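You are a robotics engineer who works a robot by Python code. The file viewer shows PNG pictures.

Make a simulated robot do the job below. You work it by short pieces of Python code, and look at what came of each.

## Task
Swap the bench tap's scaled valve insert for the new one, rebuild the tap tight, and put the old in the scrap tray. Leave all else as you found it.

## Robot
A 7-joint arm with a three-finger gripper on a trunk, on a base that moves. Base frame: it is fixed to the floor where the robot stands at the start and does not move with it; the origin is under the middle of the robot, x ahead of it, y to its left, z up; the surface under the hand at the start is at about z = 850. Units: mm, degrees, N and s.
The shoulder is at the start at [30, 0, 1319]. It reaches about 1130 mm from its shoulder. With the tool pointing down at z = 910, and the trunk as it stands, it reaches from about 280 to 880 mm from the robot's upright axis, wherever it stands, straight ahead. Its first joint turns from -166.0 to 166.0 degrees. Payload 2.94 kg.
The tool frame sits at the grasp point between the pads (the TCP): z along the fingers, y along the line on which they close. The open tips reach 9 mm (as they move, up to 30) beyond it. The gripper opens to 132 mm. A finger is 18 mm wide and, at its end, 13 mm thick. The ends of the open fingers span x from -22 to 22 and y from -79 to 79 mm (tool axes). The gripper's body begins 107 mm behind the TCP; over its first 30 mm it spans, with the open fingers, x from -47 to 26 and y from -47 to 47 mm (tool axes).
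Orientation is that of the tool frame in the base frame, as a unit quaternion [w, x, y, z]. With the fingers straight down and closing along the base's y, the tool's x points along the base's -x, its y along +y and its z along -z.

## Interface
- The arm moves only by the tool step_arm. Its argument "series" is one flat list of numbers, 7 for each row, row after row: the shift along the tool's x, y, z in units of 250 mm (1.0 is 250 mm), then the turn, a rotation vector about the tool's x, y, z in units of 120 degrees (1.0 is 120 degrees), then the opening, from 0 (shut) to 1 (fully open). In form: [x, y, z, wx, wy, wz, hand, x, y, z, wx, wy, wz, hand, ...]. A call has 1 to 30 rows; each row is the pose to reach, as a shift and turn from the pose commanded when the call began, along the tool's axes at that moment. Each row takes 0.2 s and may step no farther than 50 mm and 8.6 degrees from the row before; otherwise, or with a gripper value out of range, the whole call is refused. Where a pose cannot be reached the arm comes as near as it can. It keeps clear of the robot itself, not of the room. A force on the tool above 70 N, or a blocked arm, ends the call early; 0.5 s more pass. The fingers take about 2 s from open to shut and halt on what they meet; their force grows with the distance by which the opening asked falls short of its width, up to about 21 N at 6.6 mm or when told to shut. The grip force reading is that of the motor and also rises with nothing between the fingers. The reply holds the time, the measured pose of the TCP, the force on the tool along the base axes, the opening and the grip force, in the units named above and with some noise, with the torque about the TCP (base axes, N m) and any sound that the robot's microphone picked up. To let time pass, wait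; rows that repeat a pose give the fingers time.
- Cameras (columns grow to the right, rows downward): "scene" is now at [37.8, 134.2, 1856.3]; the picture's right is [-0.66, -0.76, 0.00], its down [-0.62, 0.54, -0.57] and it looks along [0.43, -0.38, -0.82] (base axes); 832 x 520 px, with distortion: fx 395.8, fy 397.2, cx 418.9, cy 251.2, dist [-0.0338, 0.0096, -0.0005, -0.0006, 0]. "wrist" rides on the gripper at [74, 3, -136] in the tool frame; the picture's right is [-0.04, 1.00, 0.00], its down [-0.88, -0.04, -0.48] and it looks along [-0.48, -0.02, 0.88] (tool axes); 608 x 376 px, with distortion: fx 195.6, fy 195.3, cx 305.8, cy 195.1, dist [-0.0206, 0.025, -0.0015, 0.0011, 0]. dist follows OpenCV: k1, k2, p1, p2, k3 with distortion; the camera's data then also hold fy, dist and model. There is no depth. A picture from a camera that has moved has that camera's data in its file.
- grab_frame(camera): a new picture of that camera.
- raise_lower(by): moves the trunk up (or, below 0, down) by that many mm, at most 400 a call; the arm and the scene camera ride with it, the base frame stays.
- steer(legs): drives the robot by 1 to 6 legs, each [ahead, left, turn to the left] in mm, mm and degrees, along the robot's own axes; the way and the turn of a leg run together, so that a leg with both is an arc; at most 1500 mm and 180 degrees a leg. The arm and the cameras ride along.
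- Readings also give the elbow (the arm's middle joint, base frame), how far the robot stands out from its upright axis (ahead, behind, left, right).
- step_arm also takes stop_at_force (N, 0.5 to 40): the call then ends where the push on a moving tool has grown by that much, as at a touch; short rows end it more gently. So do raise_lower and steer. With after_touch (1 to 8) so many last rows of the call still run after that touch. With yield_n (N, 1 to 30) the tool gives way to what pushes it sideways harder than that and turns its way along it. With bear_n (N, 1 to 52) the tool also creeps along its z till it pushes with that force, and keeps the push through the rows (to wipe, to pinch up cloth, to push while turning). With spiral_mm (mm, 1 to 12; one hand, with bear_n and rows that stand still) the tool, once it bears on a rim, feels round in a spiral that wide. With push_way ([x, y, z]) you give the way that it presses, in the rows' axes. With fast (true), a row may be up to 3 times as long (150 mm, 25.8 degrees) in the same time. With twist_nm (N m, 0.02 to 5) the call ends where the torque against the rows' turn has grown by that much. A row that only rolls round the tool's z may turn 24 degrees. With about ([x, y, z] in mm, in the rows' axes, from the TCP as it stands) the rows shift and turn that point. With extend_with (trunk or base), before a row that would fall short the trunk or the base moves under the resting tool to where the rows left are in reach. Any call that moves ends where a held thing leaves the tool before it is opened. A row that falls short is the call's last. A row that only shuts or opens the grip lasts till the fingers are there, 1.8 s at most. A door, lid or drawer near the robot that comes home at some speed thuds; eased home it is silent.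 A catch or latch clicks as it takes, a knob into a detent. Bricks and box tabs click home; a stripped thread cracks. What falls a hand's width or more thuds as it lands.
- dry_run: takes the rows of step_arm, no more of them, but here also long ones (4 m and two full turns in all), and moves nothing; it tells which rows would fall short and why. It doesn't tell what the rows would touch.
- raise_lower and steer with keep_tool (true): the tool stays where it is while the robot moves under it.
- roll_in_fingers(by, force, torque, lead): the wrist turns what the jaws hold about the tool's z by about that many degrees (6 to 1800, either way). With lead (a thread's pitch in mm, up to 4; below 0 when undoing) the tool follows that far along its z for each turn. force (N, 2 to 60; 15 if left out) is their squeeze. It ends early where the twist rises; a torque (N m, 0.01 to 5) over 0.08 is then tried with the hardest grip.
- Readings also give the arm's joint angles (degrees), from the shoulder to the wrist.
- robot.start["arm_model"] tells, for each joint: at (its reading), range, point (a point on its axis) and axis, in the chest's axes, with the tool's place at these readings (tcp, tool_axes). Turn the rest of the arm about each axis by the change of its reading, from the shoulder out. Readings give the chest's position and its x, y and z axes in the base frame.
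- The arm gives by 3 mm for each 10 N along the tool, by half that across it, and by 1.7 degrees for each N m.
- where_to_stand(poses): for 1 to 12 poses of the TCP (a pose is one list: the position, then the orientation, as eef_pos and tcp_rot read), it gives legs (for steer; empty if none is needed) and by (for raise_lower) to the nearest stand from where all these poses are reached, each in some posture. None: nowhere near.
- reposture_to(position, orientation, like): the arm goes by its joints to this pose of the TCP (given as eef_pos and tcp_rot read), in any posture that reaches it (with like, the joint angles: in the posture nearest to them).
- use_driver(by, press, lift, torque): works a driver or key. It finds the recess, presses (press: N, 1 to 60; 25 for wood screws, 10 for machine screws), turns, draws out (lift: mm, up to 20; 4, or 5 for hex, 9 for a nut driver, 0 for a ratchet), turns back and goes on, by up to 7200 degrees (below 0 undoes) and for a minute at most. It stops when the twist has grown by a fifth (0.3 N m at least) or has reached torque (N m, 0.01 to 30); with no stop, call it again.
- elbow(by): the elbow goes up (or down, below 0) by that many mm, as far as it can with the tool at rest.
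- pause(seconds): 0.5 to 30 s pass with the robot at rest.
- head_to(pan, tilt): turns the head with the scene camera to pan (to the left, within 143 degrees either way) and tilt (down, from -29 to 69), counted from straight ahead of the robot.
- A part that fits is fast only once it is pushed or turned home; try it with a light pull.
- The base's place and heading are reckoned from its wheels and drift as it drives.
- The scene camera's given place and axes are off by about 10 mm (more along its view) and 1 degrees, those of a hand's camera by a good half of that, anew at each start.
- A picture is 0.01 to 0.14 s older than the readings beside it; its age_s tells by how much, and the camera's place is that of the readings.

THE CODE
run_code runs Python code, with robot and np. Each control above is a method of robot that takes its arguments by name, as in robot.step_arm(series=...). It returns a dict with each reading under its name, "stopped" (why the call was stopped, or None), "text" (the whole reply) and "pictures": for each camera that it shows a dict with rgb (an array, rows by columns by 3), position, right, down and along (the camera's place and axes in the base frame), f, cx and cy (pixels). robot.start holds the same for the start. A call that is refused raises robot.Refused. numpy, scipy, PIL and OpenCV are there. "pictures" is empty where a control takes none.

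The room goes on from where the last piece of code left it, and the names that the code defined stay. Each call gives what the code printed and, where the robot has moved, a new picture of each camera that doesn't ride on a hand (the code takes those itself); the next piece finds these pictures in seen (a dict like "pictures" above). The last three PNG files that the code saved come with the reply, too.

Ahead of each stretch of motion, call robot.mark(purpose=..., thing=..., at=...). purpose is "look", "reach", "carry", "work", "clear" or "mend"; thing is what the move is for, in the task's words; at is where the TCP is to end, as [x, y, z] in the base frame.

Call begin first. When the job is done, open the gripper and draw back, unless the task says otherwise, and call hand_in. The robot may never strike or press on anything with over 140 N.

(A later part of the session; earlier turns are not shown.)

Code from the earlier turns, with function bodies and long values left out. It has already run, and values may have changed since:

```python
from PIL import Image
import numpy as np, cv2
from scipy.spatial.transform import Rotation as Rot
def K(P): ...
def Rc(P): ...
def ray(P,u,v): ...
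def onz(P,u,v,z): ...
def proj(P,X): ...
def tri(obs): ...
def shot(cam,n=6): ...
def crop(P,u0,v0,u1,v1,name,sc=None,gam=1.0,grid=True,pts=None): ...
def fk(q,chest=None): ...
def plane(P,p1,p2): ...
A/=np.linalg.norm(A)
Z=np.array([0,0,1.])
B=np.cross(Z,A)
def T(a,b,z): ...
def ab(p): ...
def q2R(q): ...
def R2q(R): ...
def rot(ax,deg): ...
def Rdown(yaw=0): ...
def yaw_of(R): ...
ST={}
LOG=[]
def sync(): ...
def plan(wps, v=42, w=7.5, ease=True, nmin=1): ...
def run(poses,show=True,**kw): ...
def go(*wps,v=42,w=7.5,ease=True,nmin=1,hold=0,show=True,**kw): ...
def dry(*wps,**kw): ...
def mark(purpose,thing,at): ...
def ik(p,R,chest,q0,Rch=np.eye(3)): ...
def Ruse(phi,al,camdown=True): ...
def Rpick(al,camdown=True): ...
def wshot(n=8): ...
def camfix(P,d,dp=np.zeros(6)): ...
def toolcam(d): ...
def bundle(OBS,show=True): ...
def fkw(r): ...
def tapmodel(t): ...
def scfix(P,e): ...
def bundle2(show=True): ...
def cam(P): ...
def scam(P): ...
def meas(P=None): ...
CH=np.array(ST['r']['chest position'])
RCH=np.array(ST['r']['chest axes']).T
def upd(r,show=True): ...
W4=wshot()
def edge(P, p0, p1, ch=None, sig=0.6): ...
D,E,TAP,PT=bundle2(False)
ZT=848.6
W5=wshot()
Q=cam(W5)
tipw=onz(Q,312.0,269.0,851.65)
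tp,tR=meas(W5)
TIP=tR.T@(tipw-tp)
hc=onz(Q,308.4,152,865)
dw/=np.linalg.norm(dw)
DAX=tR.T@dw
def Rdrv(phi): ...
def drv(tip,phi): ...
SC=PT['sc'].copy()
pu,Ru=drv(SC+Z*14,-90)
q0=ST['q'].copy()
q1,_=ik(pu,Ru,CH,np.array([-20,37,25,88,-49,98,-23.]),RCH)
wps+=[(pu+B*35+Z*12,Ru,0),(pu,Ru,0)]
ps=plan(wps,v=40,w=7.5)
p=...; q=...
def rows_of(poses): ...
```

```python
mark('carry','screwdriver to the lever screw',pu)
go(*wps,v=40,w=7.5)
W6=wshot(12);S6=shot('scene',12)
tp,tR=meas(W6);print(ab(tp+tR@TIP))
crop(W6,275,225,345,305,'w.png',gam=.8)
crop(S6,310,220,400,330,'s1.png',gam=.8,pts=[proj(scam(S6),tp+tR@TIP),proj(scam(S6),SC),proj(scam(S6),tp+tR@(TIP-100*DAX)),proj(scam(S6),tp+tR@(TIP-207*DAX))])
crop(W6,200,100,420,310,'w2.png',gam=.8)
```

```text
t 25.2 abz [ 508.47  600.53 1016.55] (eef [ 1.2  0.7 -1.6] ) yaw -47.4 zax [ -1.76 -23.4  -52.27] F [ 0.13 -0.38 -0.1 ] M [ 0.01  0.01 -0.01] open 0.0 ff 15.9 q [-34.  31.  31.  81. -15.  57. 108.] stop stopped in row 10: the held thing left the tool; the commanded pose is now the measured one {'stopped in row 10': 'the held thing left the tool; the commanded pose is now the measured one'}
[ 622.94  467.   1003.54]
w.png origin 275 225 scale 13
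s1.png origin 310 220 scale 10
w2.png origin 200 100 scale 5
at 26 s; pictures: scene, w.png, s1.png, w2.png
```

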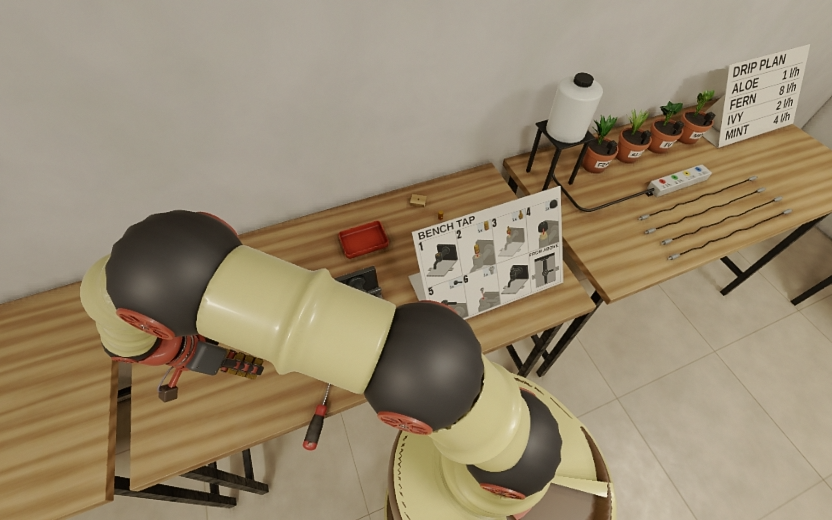

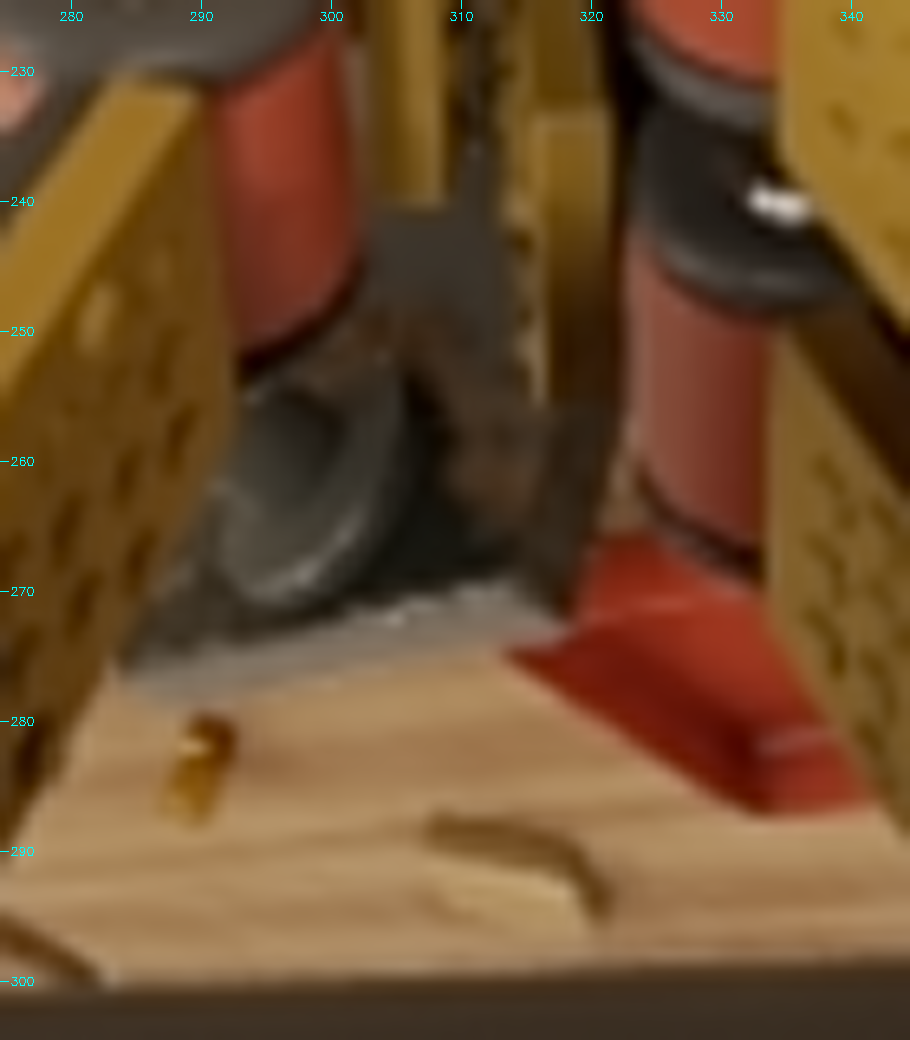

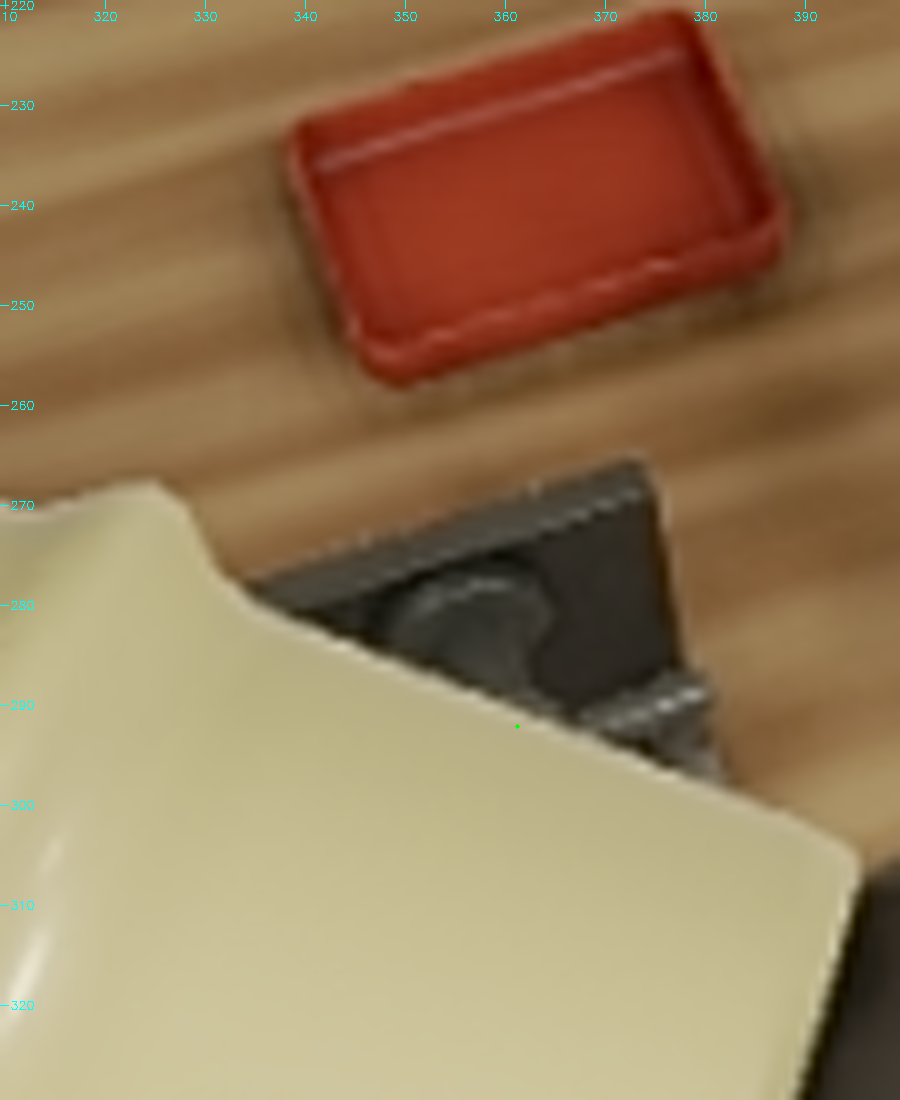

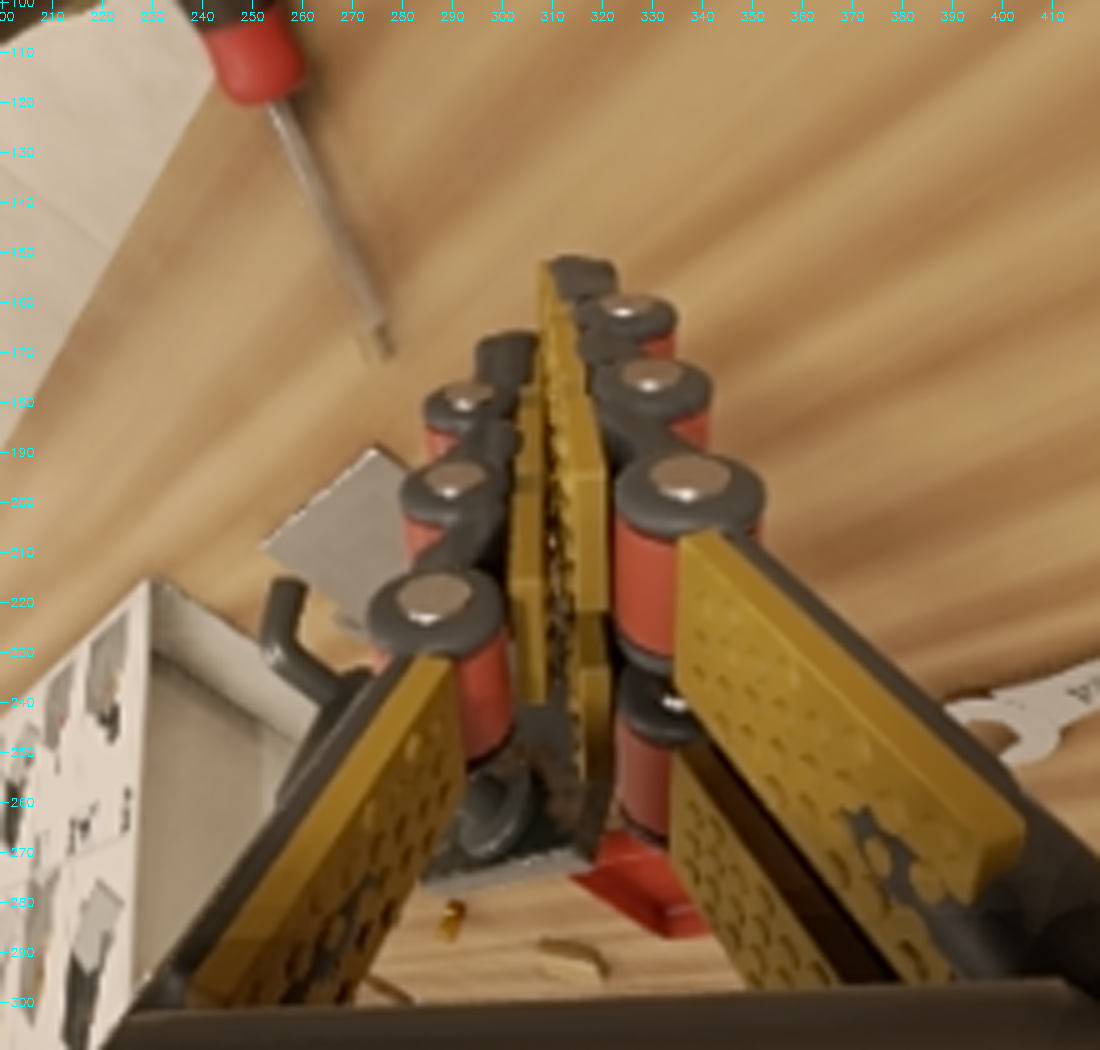

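```python
S7=shot('scene',3);W7=wshot(3)
crop(S7,0,0,832,520,'s1.png',sc=2)
crop(W7,0,0,608,376,'w.png')
```

```text
s1.png origin 0 0 scale 2
w.png origin 0 0 scale 2
at 26 s; pictures: s1.png, w.png
```

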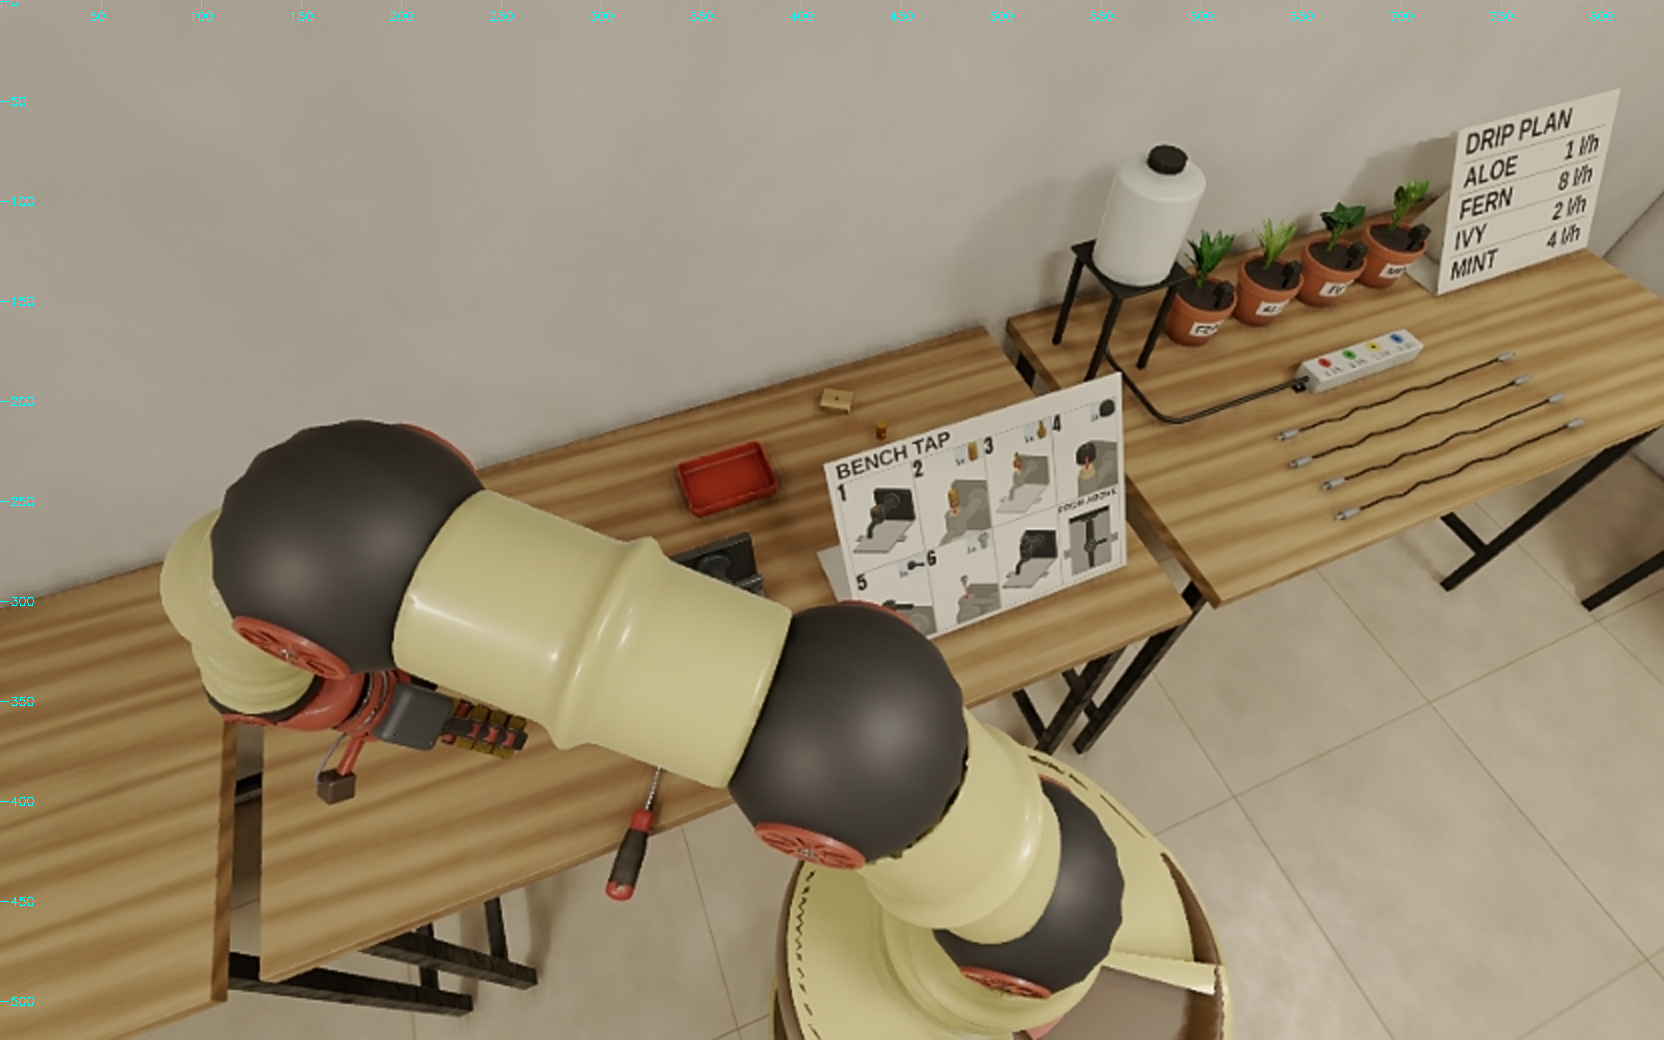

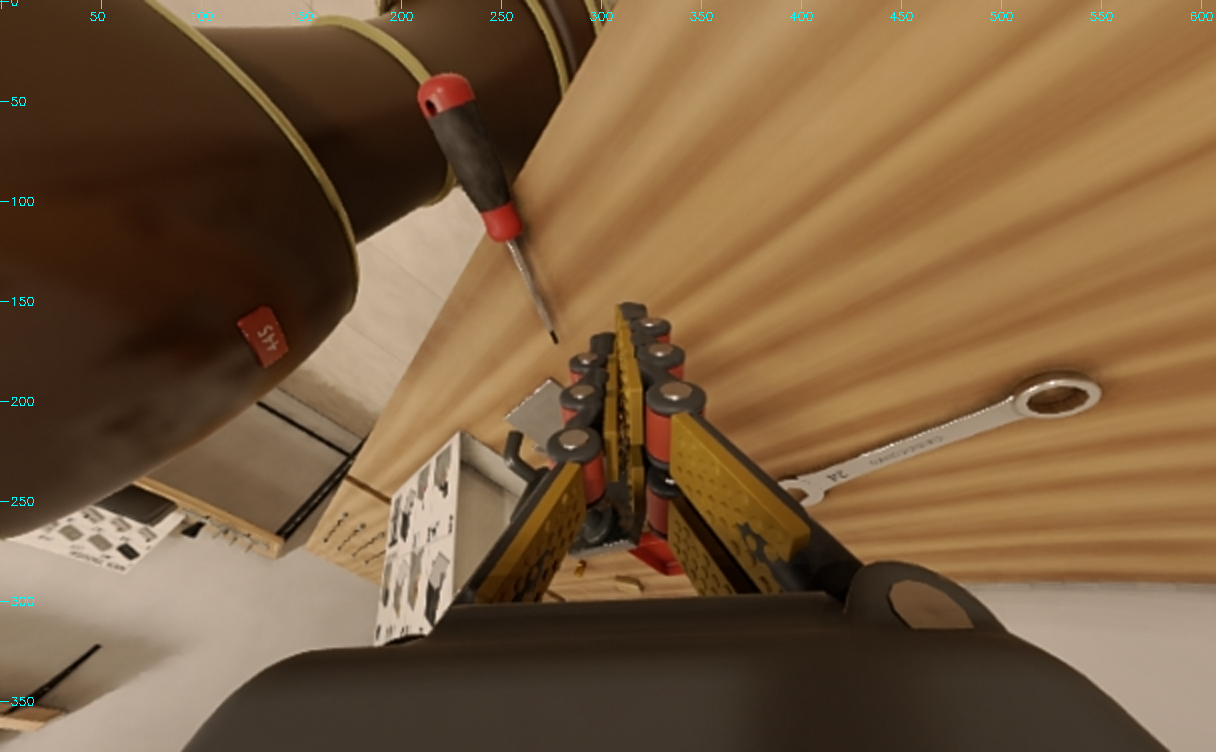

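```python
L=[robot.grab_frame(camera='wrist')['pictures']['wrist'] for i in range(4)]
for l in L: print(l['age_s'],np.abs(l['rgb'].astype(float)-W7['rgb'])[30:180,200:290].mean())
im=np.hstack([W6['rgb'][30:180,200:300],W7['rgb'][30:180,200:300]]+[l['rgb'][30:180,200:300] for l in (L[0],L[-1])])
Image.fromarray(im.astype(np.uint8)).resize((1600,600),Image.BICUBIC).save('w.png')
crop(S7,280,370,370,460,'s1.png')
```

```text
0.018 3.4272345679012344
0.018 6.337810699588477
0.018 3.4496543209876545
0.018 1.6475144032921814
s1.png origin 280 370 scale 12
at 26 s; pictures: w.png, s1.png
```

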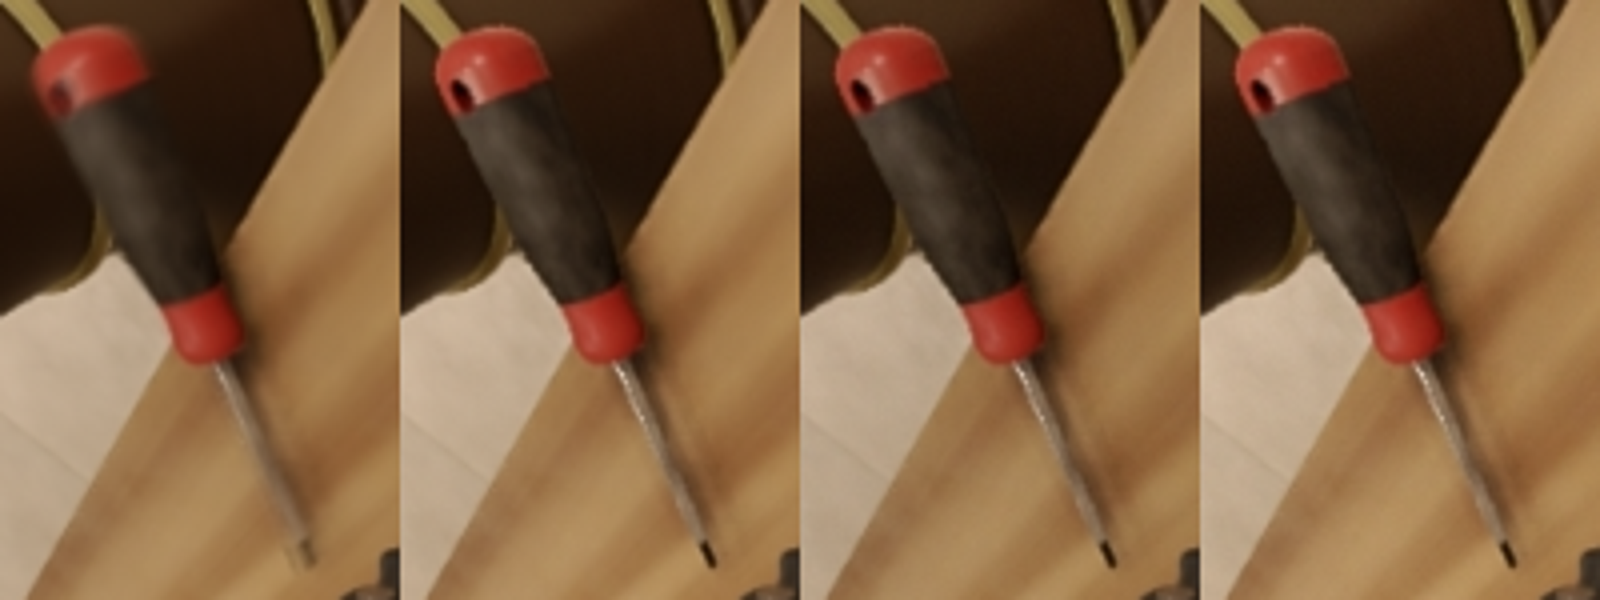

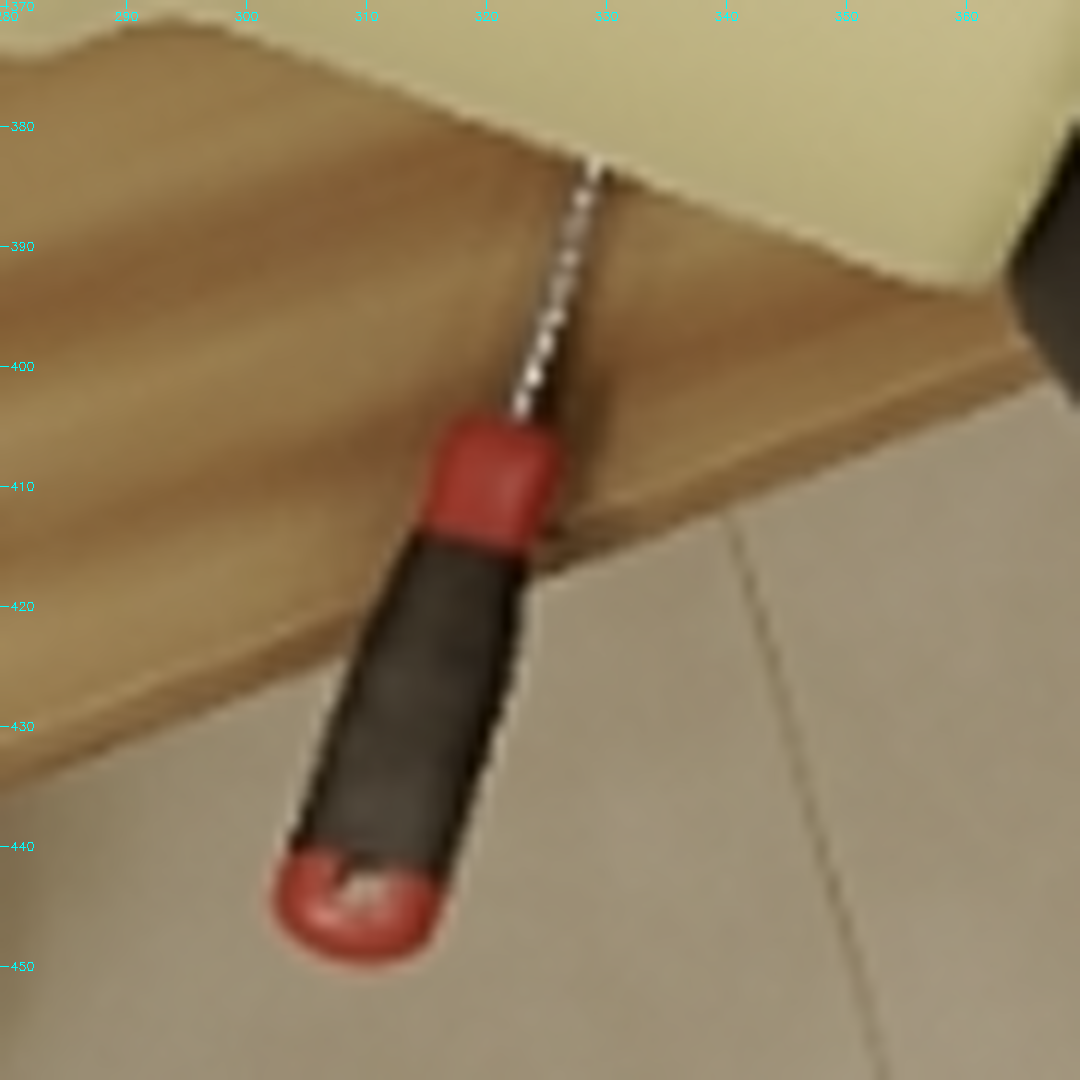

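```python
W7=wshot(10);S7=shot('scene',10)
print([(l['time_s'],l['opening'],l.get('sound')) for l in LOG[-3:]]);print(ST['r']['text'])
crop(W7,190,25,300,185,'w.png',gam=.8)
Qw,Qs=cam(W7),scam(S7)
print('tip',ab(onz(Qw,277.2,171,851.5)))
for z in (855,860,865): print(z,'butt',ab(onz(Qw,221,37,z)),ab(onz(Qs,308.5,449,z)),'root',ab(onz(Qw,254,119,z)),ab(onz(Qs,322.2,404.5,z)))
for uv in [(290,20),(262,70),(230,143),(200,200)]: print('edge',ab(onz(Qw,*edge(W7,(uv[0]-10,uv[1]),(uv[0]+10,uv[1])),ZT)))
```

```text
[(21.6, 45.8, None), (22.8, 33.4, None), (25.2, 0.0, None)]
time_s: 25.2
eef_pos: [682.4, 394.4, 1015.0]
tcp_rot: [0.03, 0.521, 0.827, -0.207]
force: [0.0, -0.4, -0.1]
torque: [0.01, 0.01, -0.01]
opening: 0.0
finger_force: 15.9
joint angles: [-33.5, 31.4, 31.2, 81.4, -15.3, 57.2, 108.5]
elbow: [489.1, 340.1, 1575.3]
joints allow a turn about the tool's z of: [60.0, -280.0]
trunk travel left (down, up): [-382.0, 158.0]
robot x, y, heading: [178.7, 152.8, 0.1]
stands out: [611.0, 300.0, 408.0, 271.0]
chest position: [186.4, 160.5, 1317.5]
chest axes: [[1.0, -0.0044, -0.0049], [0.0044, 1.0, -0.0036], [0.0049, 0.0036, 1.0]]
head pan, tilt: [-41.0, 54.8]
stopped in row 10: the held thing left the tool; the commanded pose is now the measured one
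w.png origin 190 25 scale 6
tip [509.13 425.11 851.5 ]
855 butt [339.22 548.61 855.  ] [337.65 548.09 855.  ] root [422.53 486.45 855.  ] [424.61 494.78 855.  ]
860 butt [341.51 551.45 860.  ] [336.43 547.16 860.  ] root [423.26 490.46 860.  ] [422.96 494.11 860.  ]
865 butt [343.81 554.3  865.  ] [335.21 546.23 865.  ] root [424.   494.47 865.  ] [421.31 493.44 865.  ]
edge [403.65 625.18 848.6 ]
edge [403.65 560.09 848.6 ]
edge [403.53 392.48 848.6 ]
edge [403.59 105.86 848.6 ]
at 26 s; pictures: w.png
```

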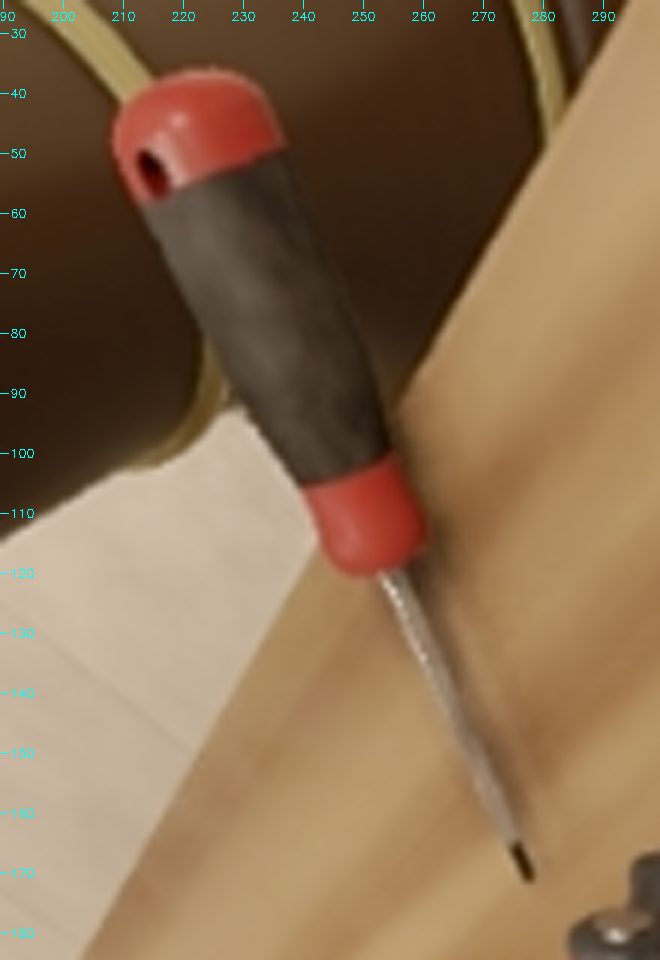

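```python
def midline(P,c0,c1,ts,hw,inner=.25):
    c0=np.array(c0,float);c1=np.array(c1,float);d=(c1-c0)/np.linalg.norm(c1-c0);n=np.array([-d[1],d[0]]);out=[]
    for t,h in zip(ts,hw):
        c=c0+(c1-c0)*t
        out.append((edge(P,c+n*h*(1-inner*1.6),c+n*h*(1+inner*1.6)),edge(P,c-n*h*(1-inner*1.6),c-n*h*(1+inner*1.6))))
    return np.array(out)
Ew=midline(W7,(221.5,37.5),(254,119),[.12,.16,.84,.9],[14,14,8.6,8.8])
Es=midline(S7,(308.6,449.5),(322.2,404.5),[.12,.2,.3,.4,.5,.84,.9],[6.8,6.6,6.6,6.6,6.4,5,5.3])
crop(W7,190,25,300,185,'w.png',gam=.8,pts=Ew.reshape(-1,2));crop(S7,280,370,370,460,'s1.png',pts=Es.reshape(-1,2))
def midrays(Q,Ee): 
    r=np.array([ray(Q,*a)+ray(Q,*b) for a,b in Ee]);return r/np.linalg.norm(r,axis=1)[:,None]
rw=np.vstack([midrays(Qw,Ew),ray(Qw,277.2,171),ray(Qw,265.3,144)]);rs=np.vstack([midrays(Qs,Es),ray(Qs,328.6,383.2)])
nw=np.linalg.svd(rw)[2][-1];ns=np.linalg.svd(rs)[2][-1];print(rw@nw*300,rs@ns*1050)
dd=np.cross(nw,ns);dd/=np.linalg.norm(dd);dd*=np.sign(dd@A)
def online(Q,uv,n,o): r=ray(Q,*uv);return Q['position']+r*(n@(o-Q['position']))/(n@r)
tipw=online(Qw,(277.3,171.3),ns,Qs['position']);print(ab(dd),ab(tipw),ab(tipw-207.5*dd),ab(tipw-102*dd),ab(online(Qs,(308.6,449.8),nw,Qw['position'])),ab(online(Qw,(221.5,36.8),ns,Qs['position'])))
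def Rax(z,roll):
    z=z/np.linalg.norm(z);x=Z-z*(Z@z);x/=np.linalg.norm(x);return rot(z,roll)@np.array([x,np.cross(z,x),z]).T
for roll in (0,90,180,-90):
    R=Rax(dd,roll)
    for s in (-60,28):
        q,e=ik(tipw+(s-207.5)*dd,R,CH,np.array([-60,60,40,60,-60,90,60.]),RCH);print(roll,s,'y',ab(R[:,1]),q.round(0),round(e,1),ab(fk(q)[2][3]+CH).round(0))
```

```text
w.png origin 190 25 scale 6
s1.png origin 280 370 scale 12
[ 0.85  1.08 -1.55 -1.79  1.24  0.29] [ 0.09 -0.31 -0.12  0.07 -0.47  0.39  0.94 -0.59]
[ 0.84 -0.54  0.07] [506.83 441.23 867.77] [332.73 553.16 853.12] [421.25 496.25 860.57] [336.29 548.55 853.34] [339.29 548.79 854.12]
0 -60 y [-0.54 -0.84  0.  ] [-80.  80.  33.  57. -48. 100.  -7.] 0.0 [  75.  623. 1231.]
0 28 y [-0.54 -0.84  0.  ] [-72.  76.  38.  64. -56.  95.  -2.] 0.0 [ 132.  625. 1248.]
90 -60 y [ 0.06 -0.04 -1.  ] [-80.  77.  41.  51. -49. 102.  82.] 0.0 [  77.  610. 1227.]
90 28 y [ 0.06 -0.04 -1.  ] [-72.  72.  47.  57. -56.  97.  86.] 0.0 [ 132.  608. 1245.]
180 -60 y [0.54 0.84 0.  ] [-80.  71.  62.  28. -50. 106. 166.] 0.0 [  86.  561. 1208.]
180 28 y [0.54 0.84 0.  ] [-72.  63.  78.  23. -58. 103. 166.] 0.0 [ 135.  528. 1222.]
-90 -60 y [-0.06  0.04  1.  ] [-80.  82.  27.  62. -48. 100. -96.] 0.0 [  73.  632. 1233.]
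-90 28 y [-0.06  0.04  1.  ] [-72.  79.  31.  70. -56.  94. -91.] 0.0 [ 131.  636. 1249.]
at 26 s; pictures: w.png, s1.png
```

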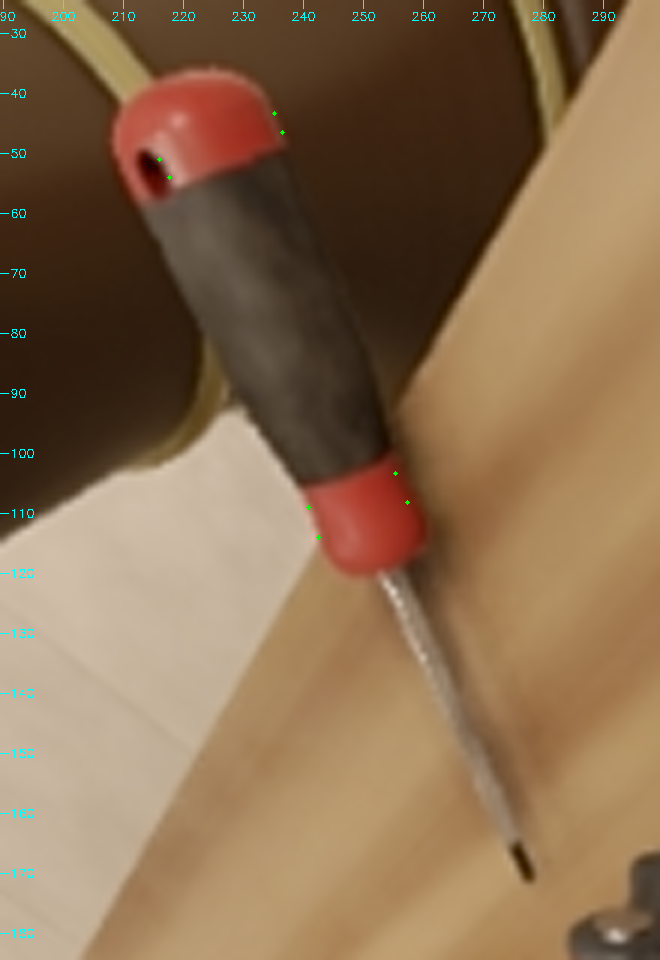

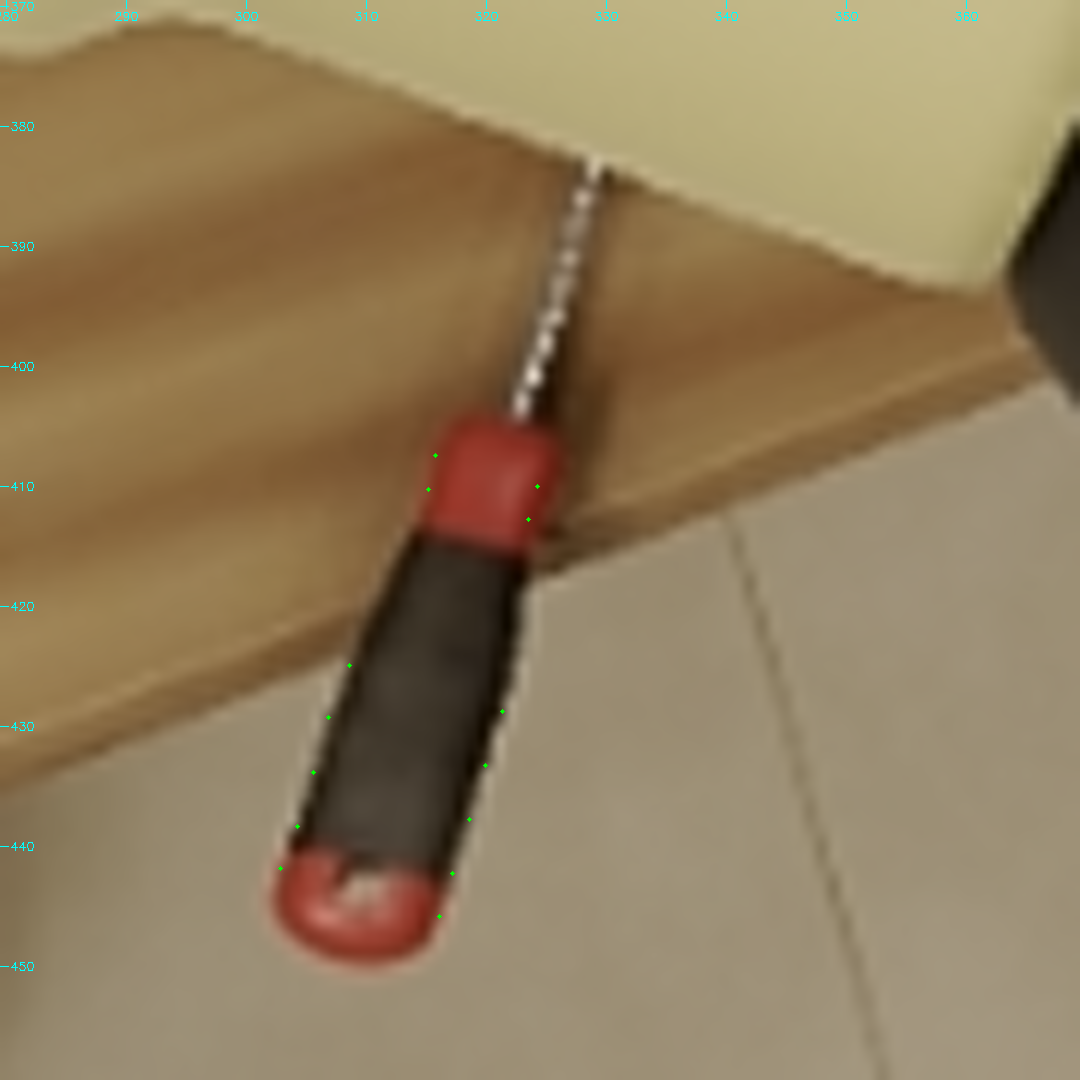

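```python
Ew=np.array([[(209.8,52.8),(235.7,44.8)],[(223.7,80.3),(246.7,71.2)],[(242.8,112.8),(259.5,107)]])
Es2=np.vstack([Es[:5],[[(315.2,409.5),(325.6,411.8)]]])
rw=np.vstack([midrays(Qw,Ew),ray(Qw,255,120.3),ray(Qw,265.3,143.7),ray(Qw,278,171.5)]);rs=np.vstack([midrays(Qs,Es2),ray(Qs,322.9,404.1),ray(Qs,329.25,382.8)])
nw=np.linalg.svd(rw)[2][-1];ns=np.linalg.svd(rs)[2][-1];print(rw@nw*300,rs@ns*1050)
dd=np.cross(nw,ns);dd/=np.linalg.norm(dd);dd*=np.sign(dd@A)
tipw=online(Qw,(278,171.5),ns,Qs['position']);butt=tipw-207.5*dd
print(ab(dd),ab(tipw),ab(butt),ab(tipw-102*dd),ab(online(Qs,(308.6,449.8),nw,Qw['position'])))
dh=dd-Z*(dd@Z)*0.5;dh/=np.linalg.norm(dh)
Rg=Rax(dh,0)
pre=butt-dh*62
q1,_=ik(pre,Rg,CH,np.array([-80,80,33,57,-48,100,-7.]),RCH)
Rm=RCH@fk(ST['q']*.5+q1*.5)[1]
wps=[(T(370,635,975),Rm,30),(pre-dh*15+Z*35,Rg,48),(pre,Rg,48)]
q=ST['q']
for p,R,g in plan(wps)[::2]:
    q,e=ik(p,R,CH,q,RCH);print(ab(p).round(0),ab(p+R[:,2]*30).round(0),ab(p-R[:,2]*268).round(0),q.round(0),round(e,1))
dry(*wps,(butt+dh*24,Rg,44))
```

```text
[ 0.34 -0.02 -0.87  0.17  0.38  0.02] [-0.03  0.24 -0.12 -0.47 -0.11  0.09  0.9  -0.5 ]
[ 0.84 -0.54  0.02] [508.76 437.6  863.45] [334.57 550.28 859.38] [423.13 492.99 861.45] [335.36 547.84 857.19]
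[ 503.  603. 1016.] [502. 590. 989.] [ 512.  720. 1257.] [-34.  33.  30.  80. -15.  59. 106.] 0.0
[ 479.  614. 1012.] [478. 598. 987.] [ 487.  756. 1239.] [-38.  38.  29.  77. -16.  66.  96.] 0.0
[ 457.  622. 1007.] [457. 603. 983.] [ 457.  788. 1217.] [-42.  41.  28.  75. -18.  72.  87.] 0.0
[ 435.  628. 1001.] [436. 607. 979.] [ 421.  814. 1193.] [-46.  45.  27.  73. -20.  76.  78.] 0.0
[414. 632. 993.] [417. 609. 974.] [ 380.  833. 1167.] [-50.  48.  26.  72. -23.  80.  69.] 0.0
[393. 634. 985.] [400. 611. 968.] [ 335.  843. 1143.] [-54.  50.  26.  72. -26.  82.  59.] 0.0
[374. 635. 977.] [383. 611. 961.] [ 289.  845. 1120.] [-58.  52.  26.  72. -29.  83.  50.] 0.0
[353. 634. 968.] [365. 609. 955.] [ 249.  852. 1083.] [-61.  57.  25.  70. -31.  88.  41.] 0.0
[331. 630. 960.] [345. 605. 951.] [ 204.  851. 1043.] [-65.  61.  25.  69. -33.  93.  31.] 0.0
[308. 623. 950.] [325. 599. 944.] [ 157.  838. 1004.] [-69.  65.  25.  69. -36.  96.  22.] 0.0
[289. 614. 938.] [309. 592. 934.] [112. 814. 966.] [-74.  68.  25.  69. -39.  98.  13.] 0.0
[275. 604. 920.] [298. 584. 918.] [ 74. 780. 929.] [-78.  71.  26.  70. -42.  98.   3.] 0.0
[270. 593. 895.] [295. 576. 895.] [ 46. 739. 892.] [-81.  74.  27.  70. -46.  96.  -6.] 0.0
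[283. 584. 859.] [308. 568. 859.] [ 57. 730. 856.] [-80.  79.  26.  67. -48.  95.  -5.] 0.0
29 would fall short: row 25 (row 25: the arm would meet the robot's body; short by 4.0 mm and 2.0 degrees; another posture of the arm reaches the last pose; with extend_with the robot looks for a place from which the rows are in reach)
at 26 s; pictures: scene
```

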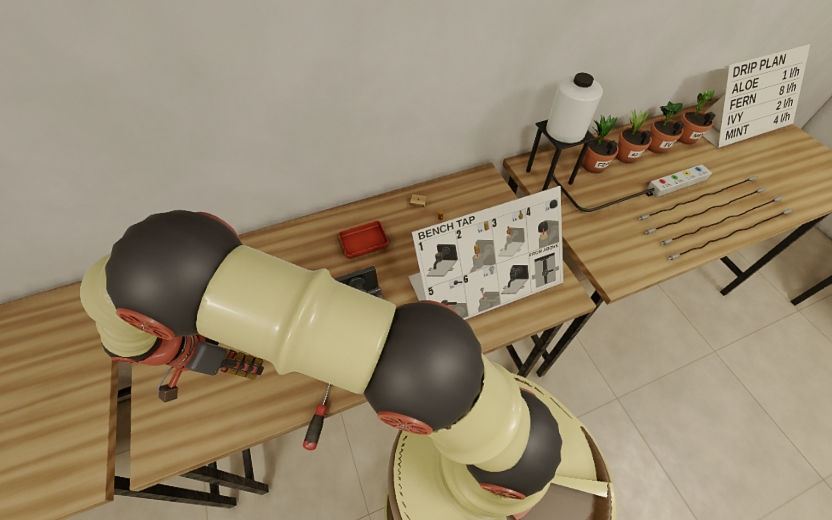

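```python
butt=T(335,549.3,858.8);dh=T(.841,-.541,.015);dh/=np.linalg.norm(dh);Rg=Rax(dh,0)
pre=butt-dh*48
wps=[(T(380,630,975),Rm,30),(pre-dh*4+Z*40,Rg,50),(pre,Rg,50)]
dry(*wps,(butt+dh*24,Rg,44))
```

```text
29 every row is in reach
at 26 s; pictures: scene
```

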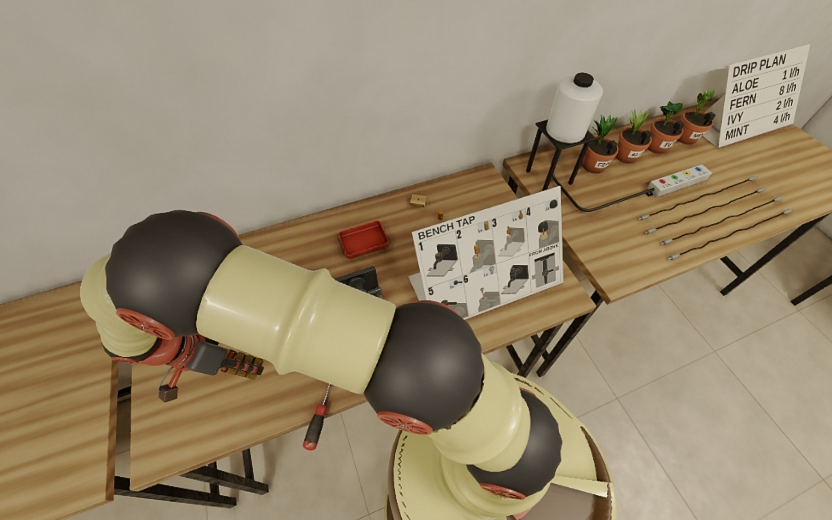

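```python
mark('mend','screwdriver',butt+dh*24)
go(*wps)
W8=wshot(10);S8=shot('scene',10)
crop(W8,240,70,380,250,'w.png',gam=.8,pts=proj(cam(W8),[butt,butt+dh*105,butt+dh*207.5]))
crop(S8,200,350,380,520,'s1.png',pts=proj(scam(S8),[butt,butt+dh*105,butt+dh*207.5]))
```

```text
t 31.9 abz [293.33 577.57 857.93] (eef [ 1.7 -0.2  0.2] ) yaw 146.9 zax [ 47.99 -31.3    1.02] F [-0.62 -0.65  0.2 ] M [0.01 0.   0.  ] open 49.6 ff 0.0 q [-79.  78.  28.  68. -49.  95.  -4.] stop None {}
w.png origin 240 70 scale 6
s1.png origin 200 350 scale 6
at 32 s; pictures: scene, w.png, s1.png
```

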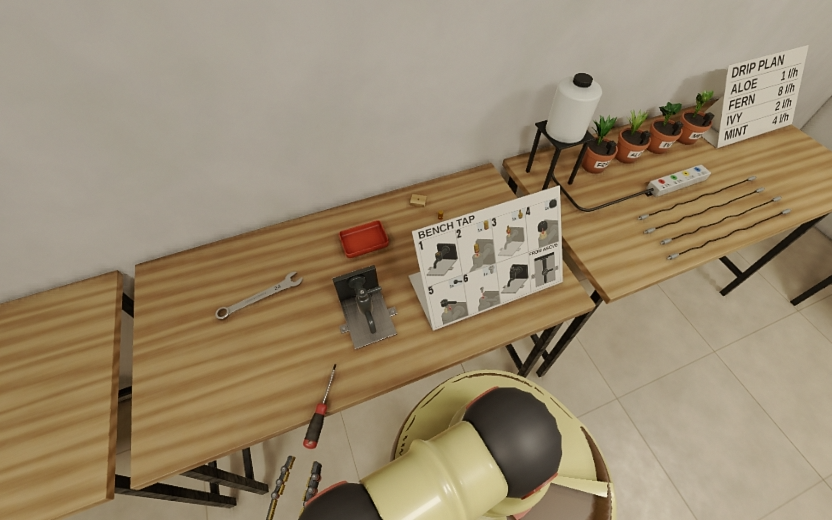

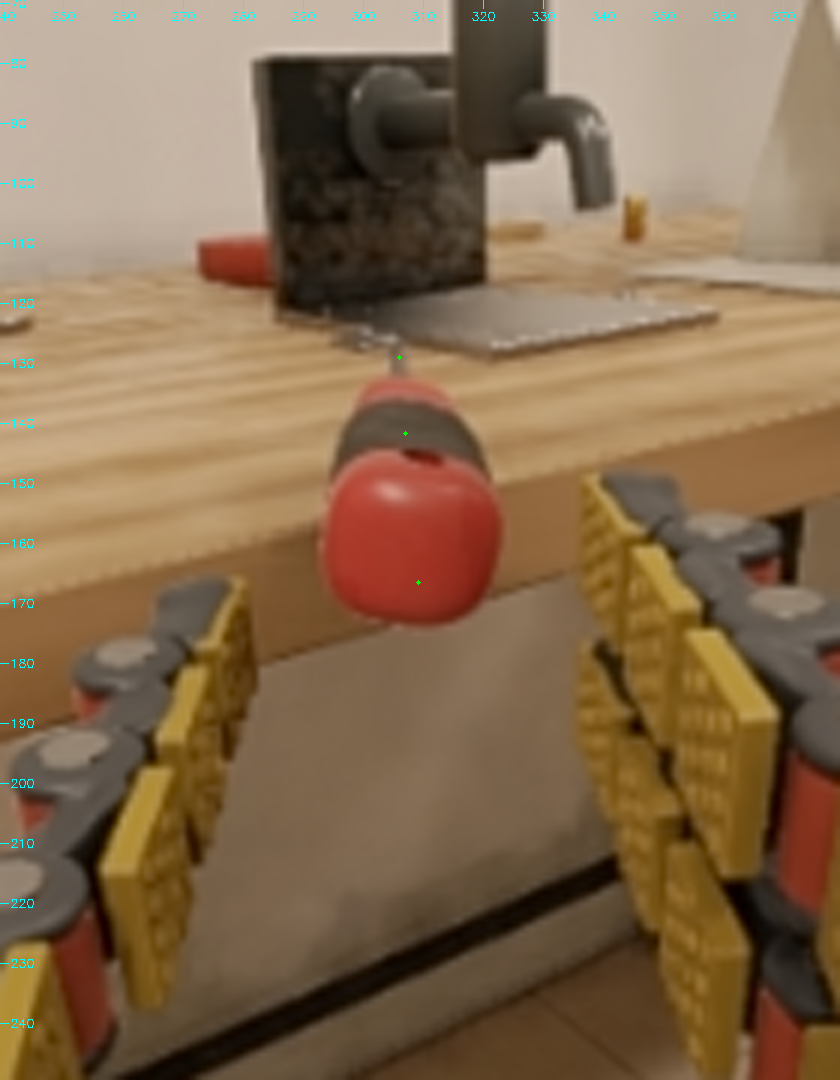

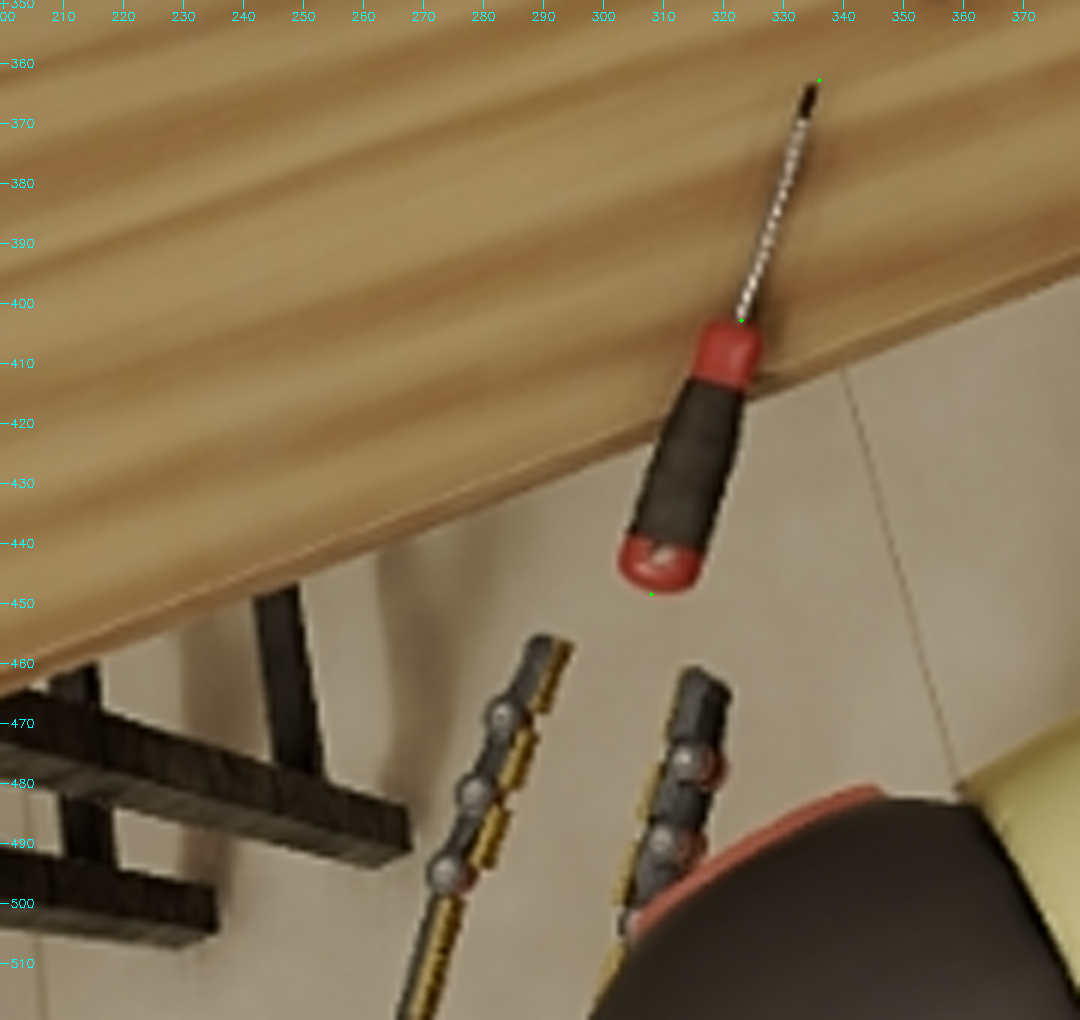

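```python
Q=cam(W8)
crop(W8,270,35,370,140,'w.png',gam=.7,pts=proj(Q,[PT[k] for k in ('FL','FR','iL','iR','fL','rL','fR','sc','tL','tR')]))
crop(W8,285,120,335,180,'w2.png',gam=.8)
```

```text
w.png origin 270 35 scale 10
w2.png origin 285 120 scale 18
at 32 s; pictures: w.png, w2.png
```

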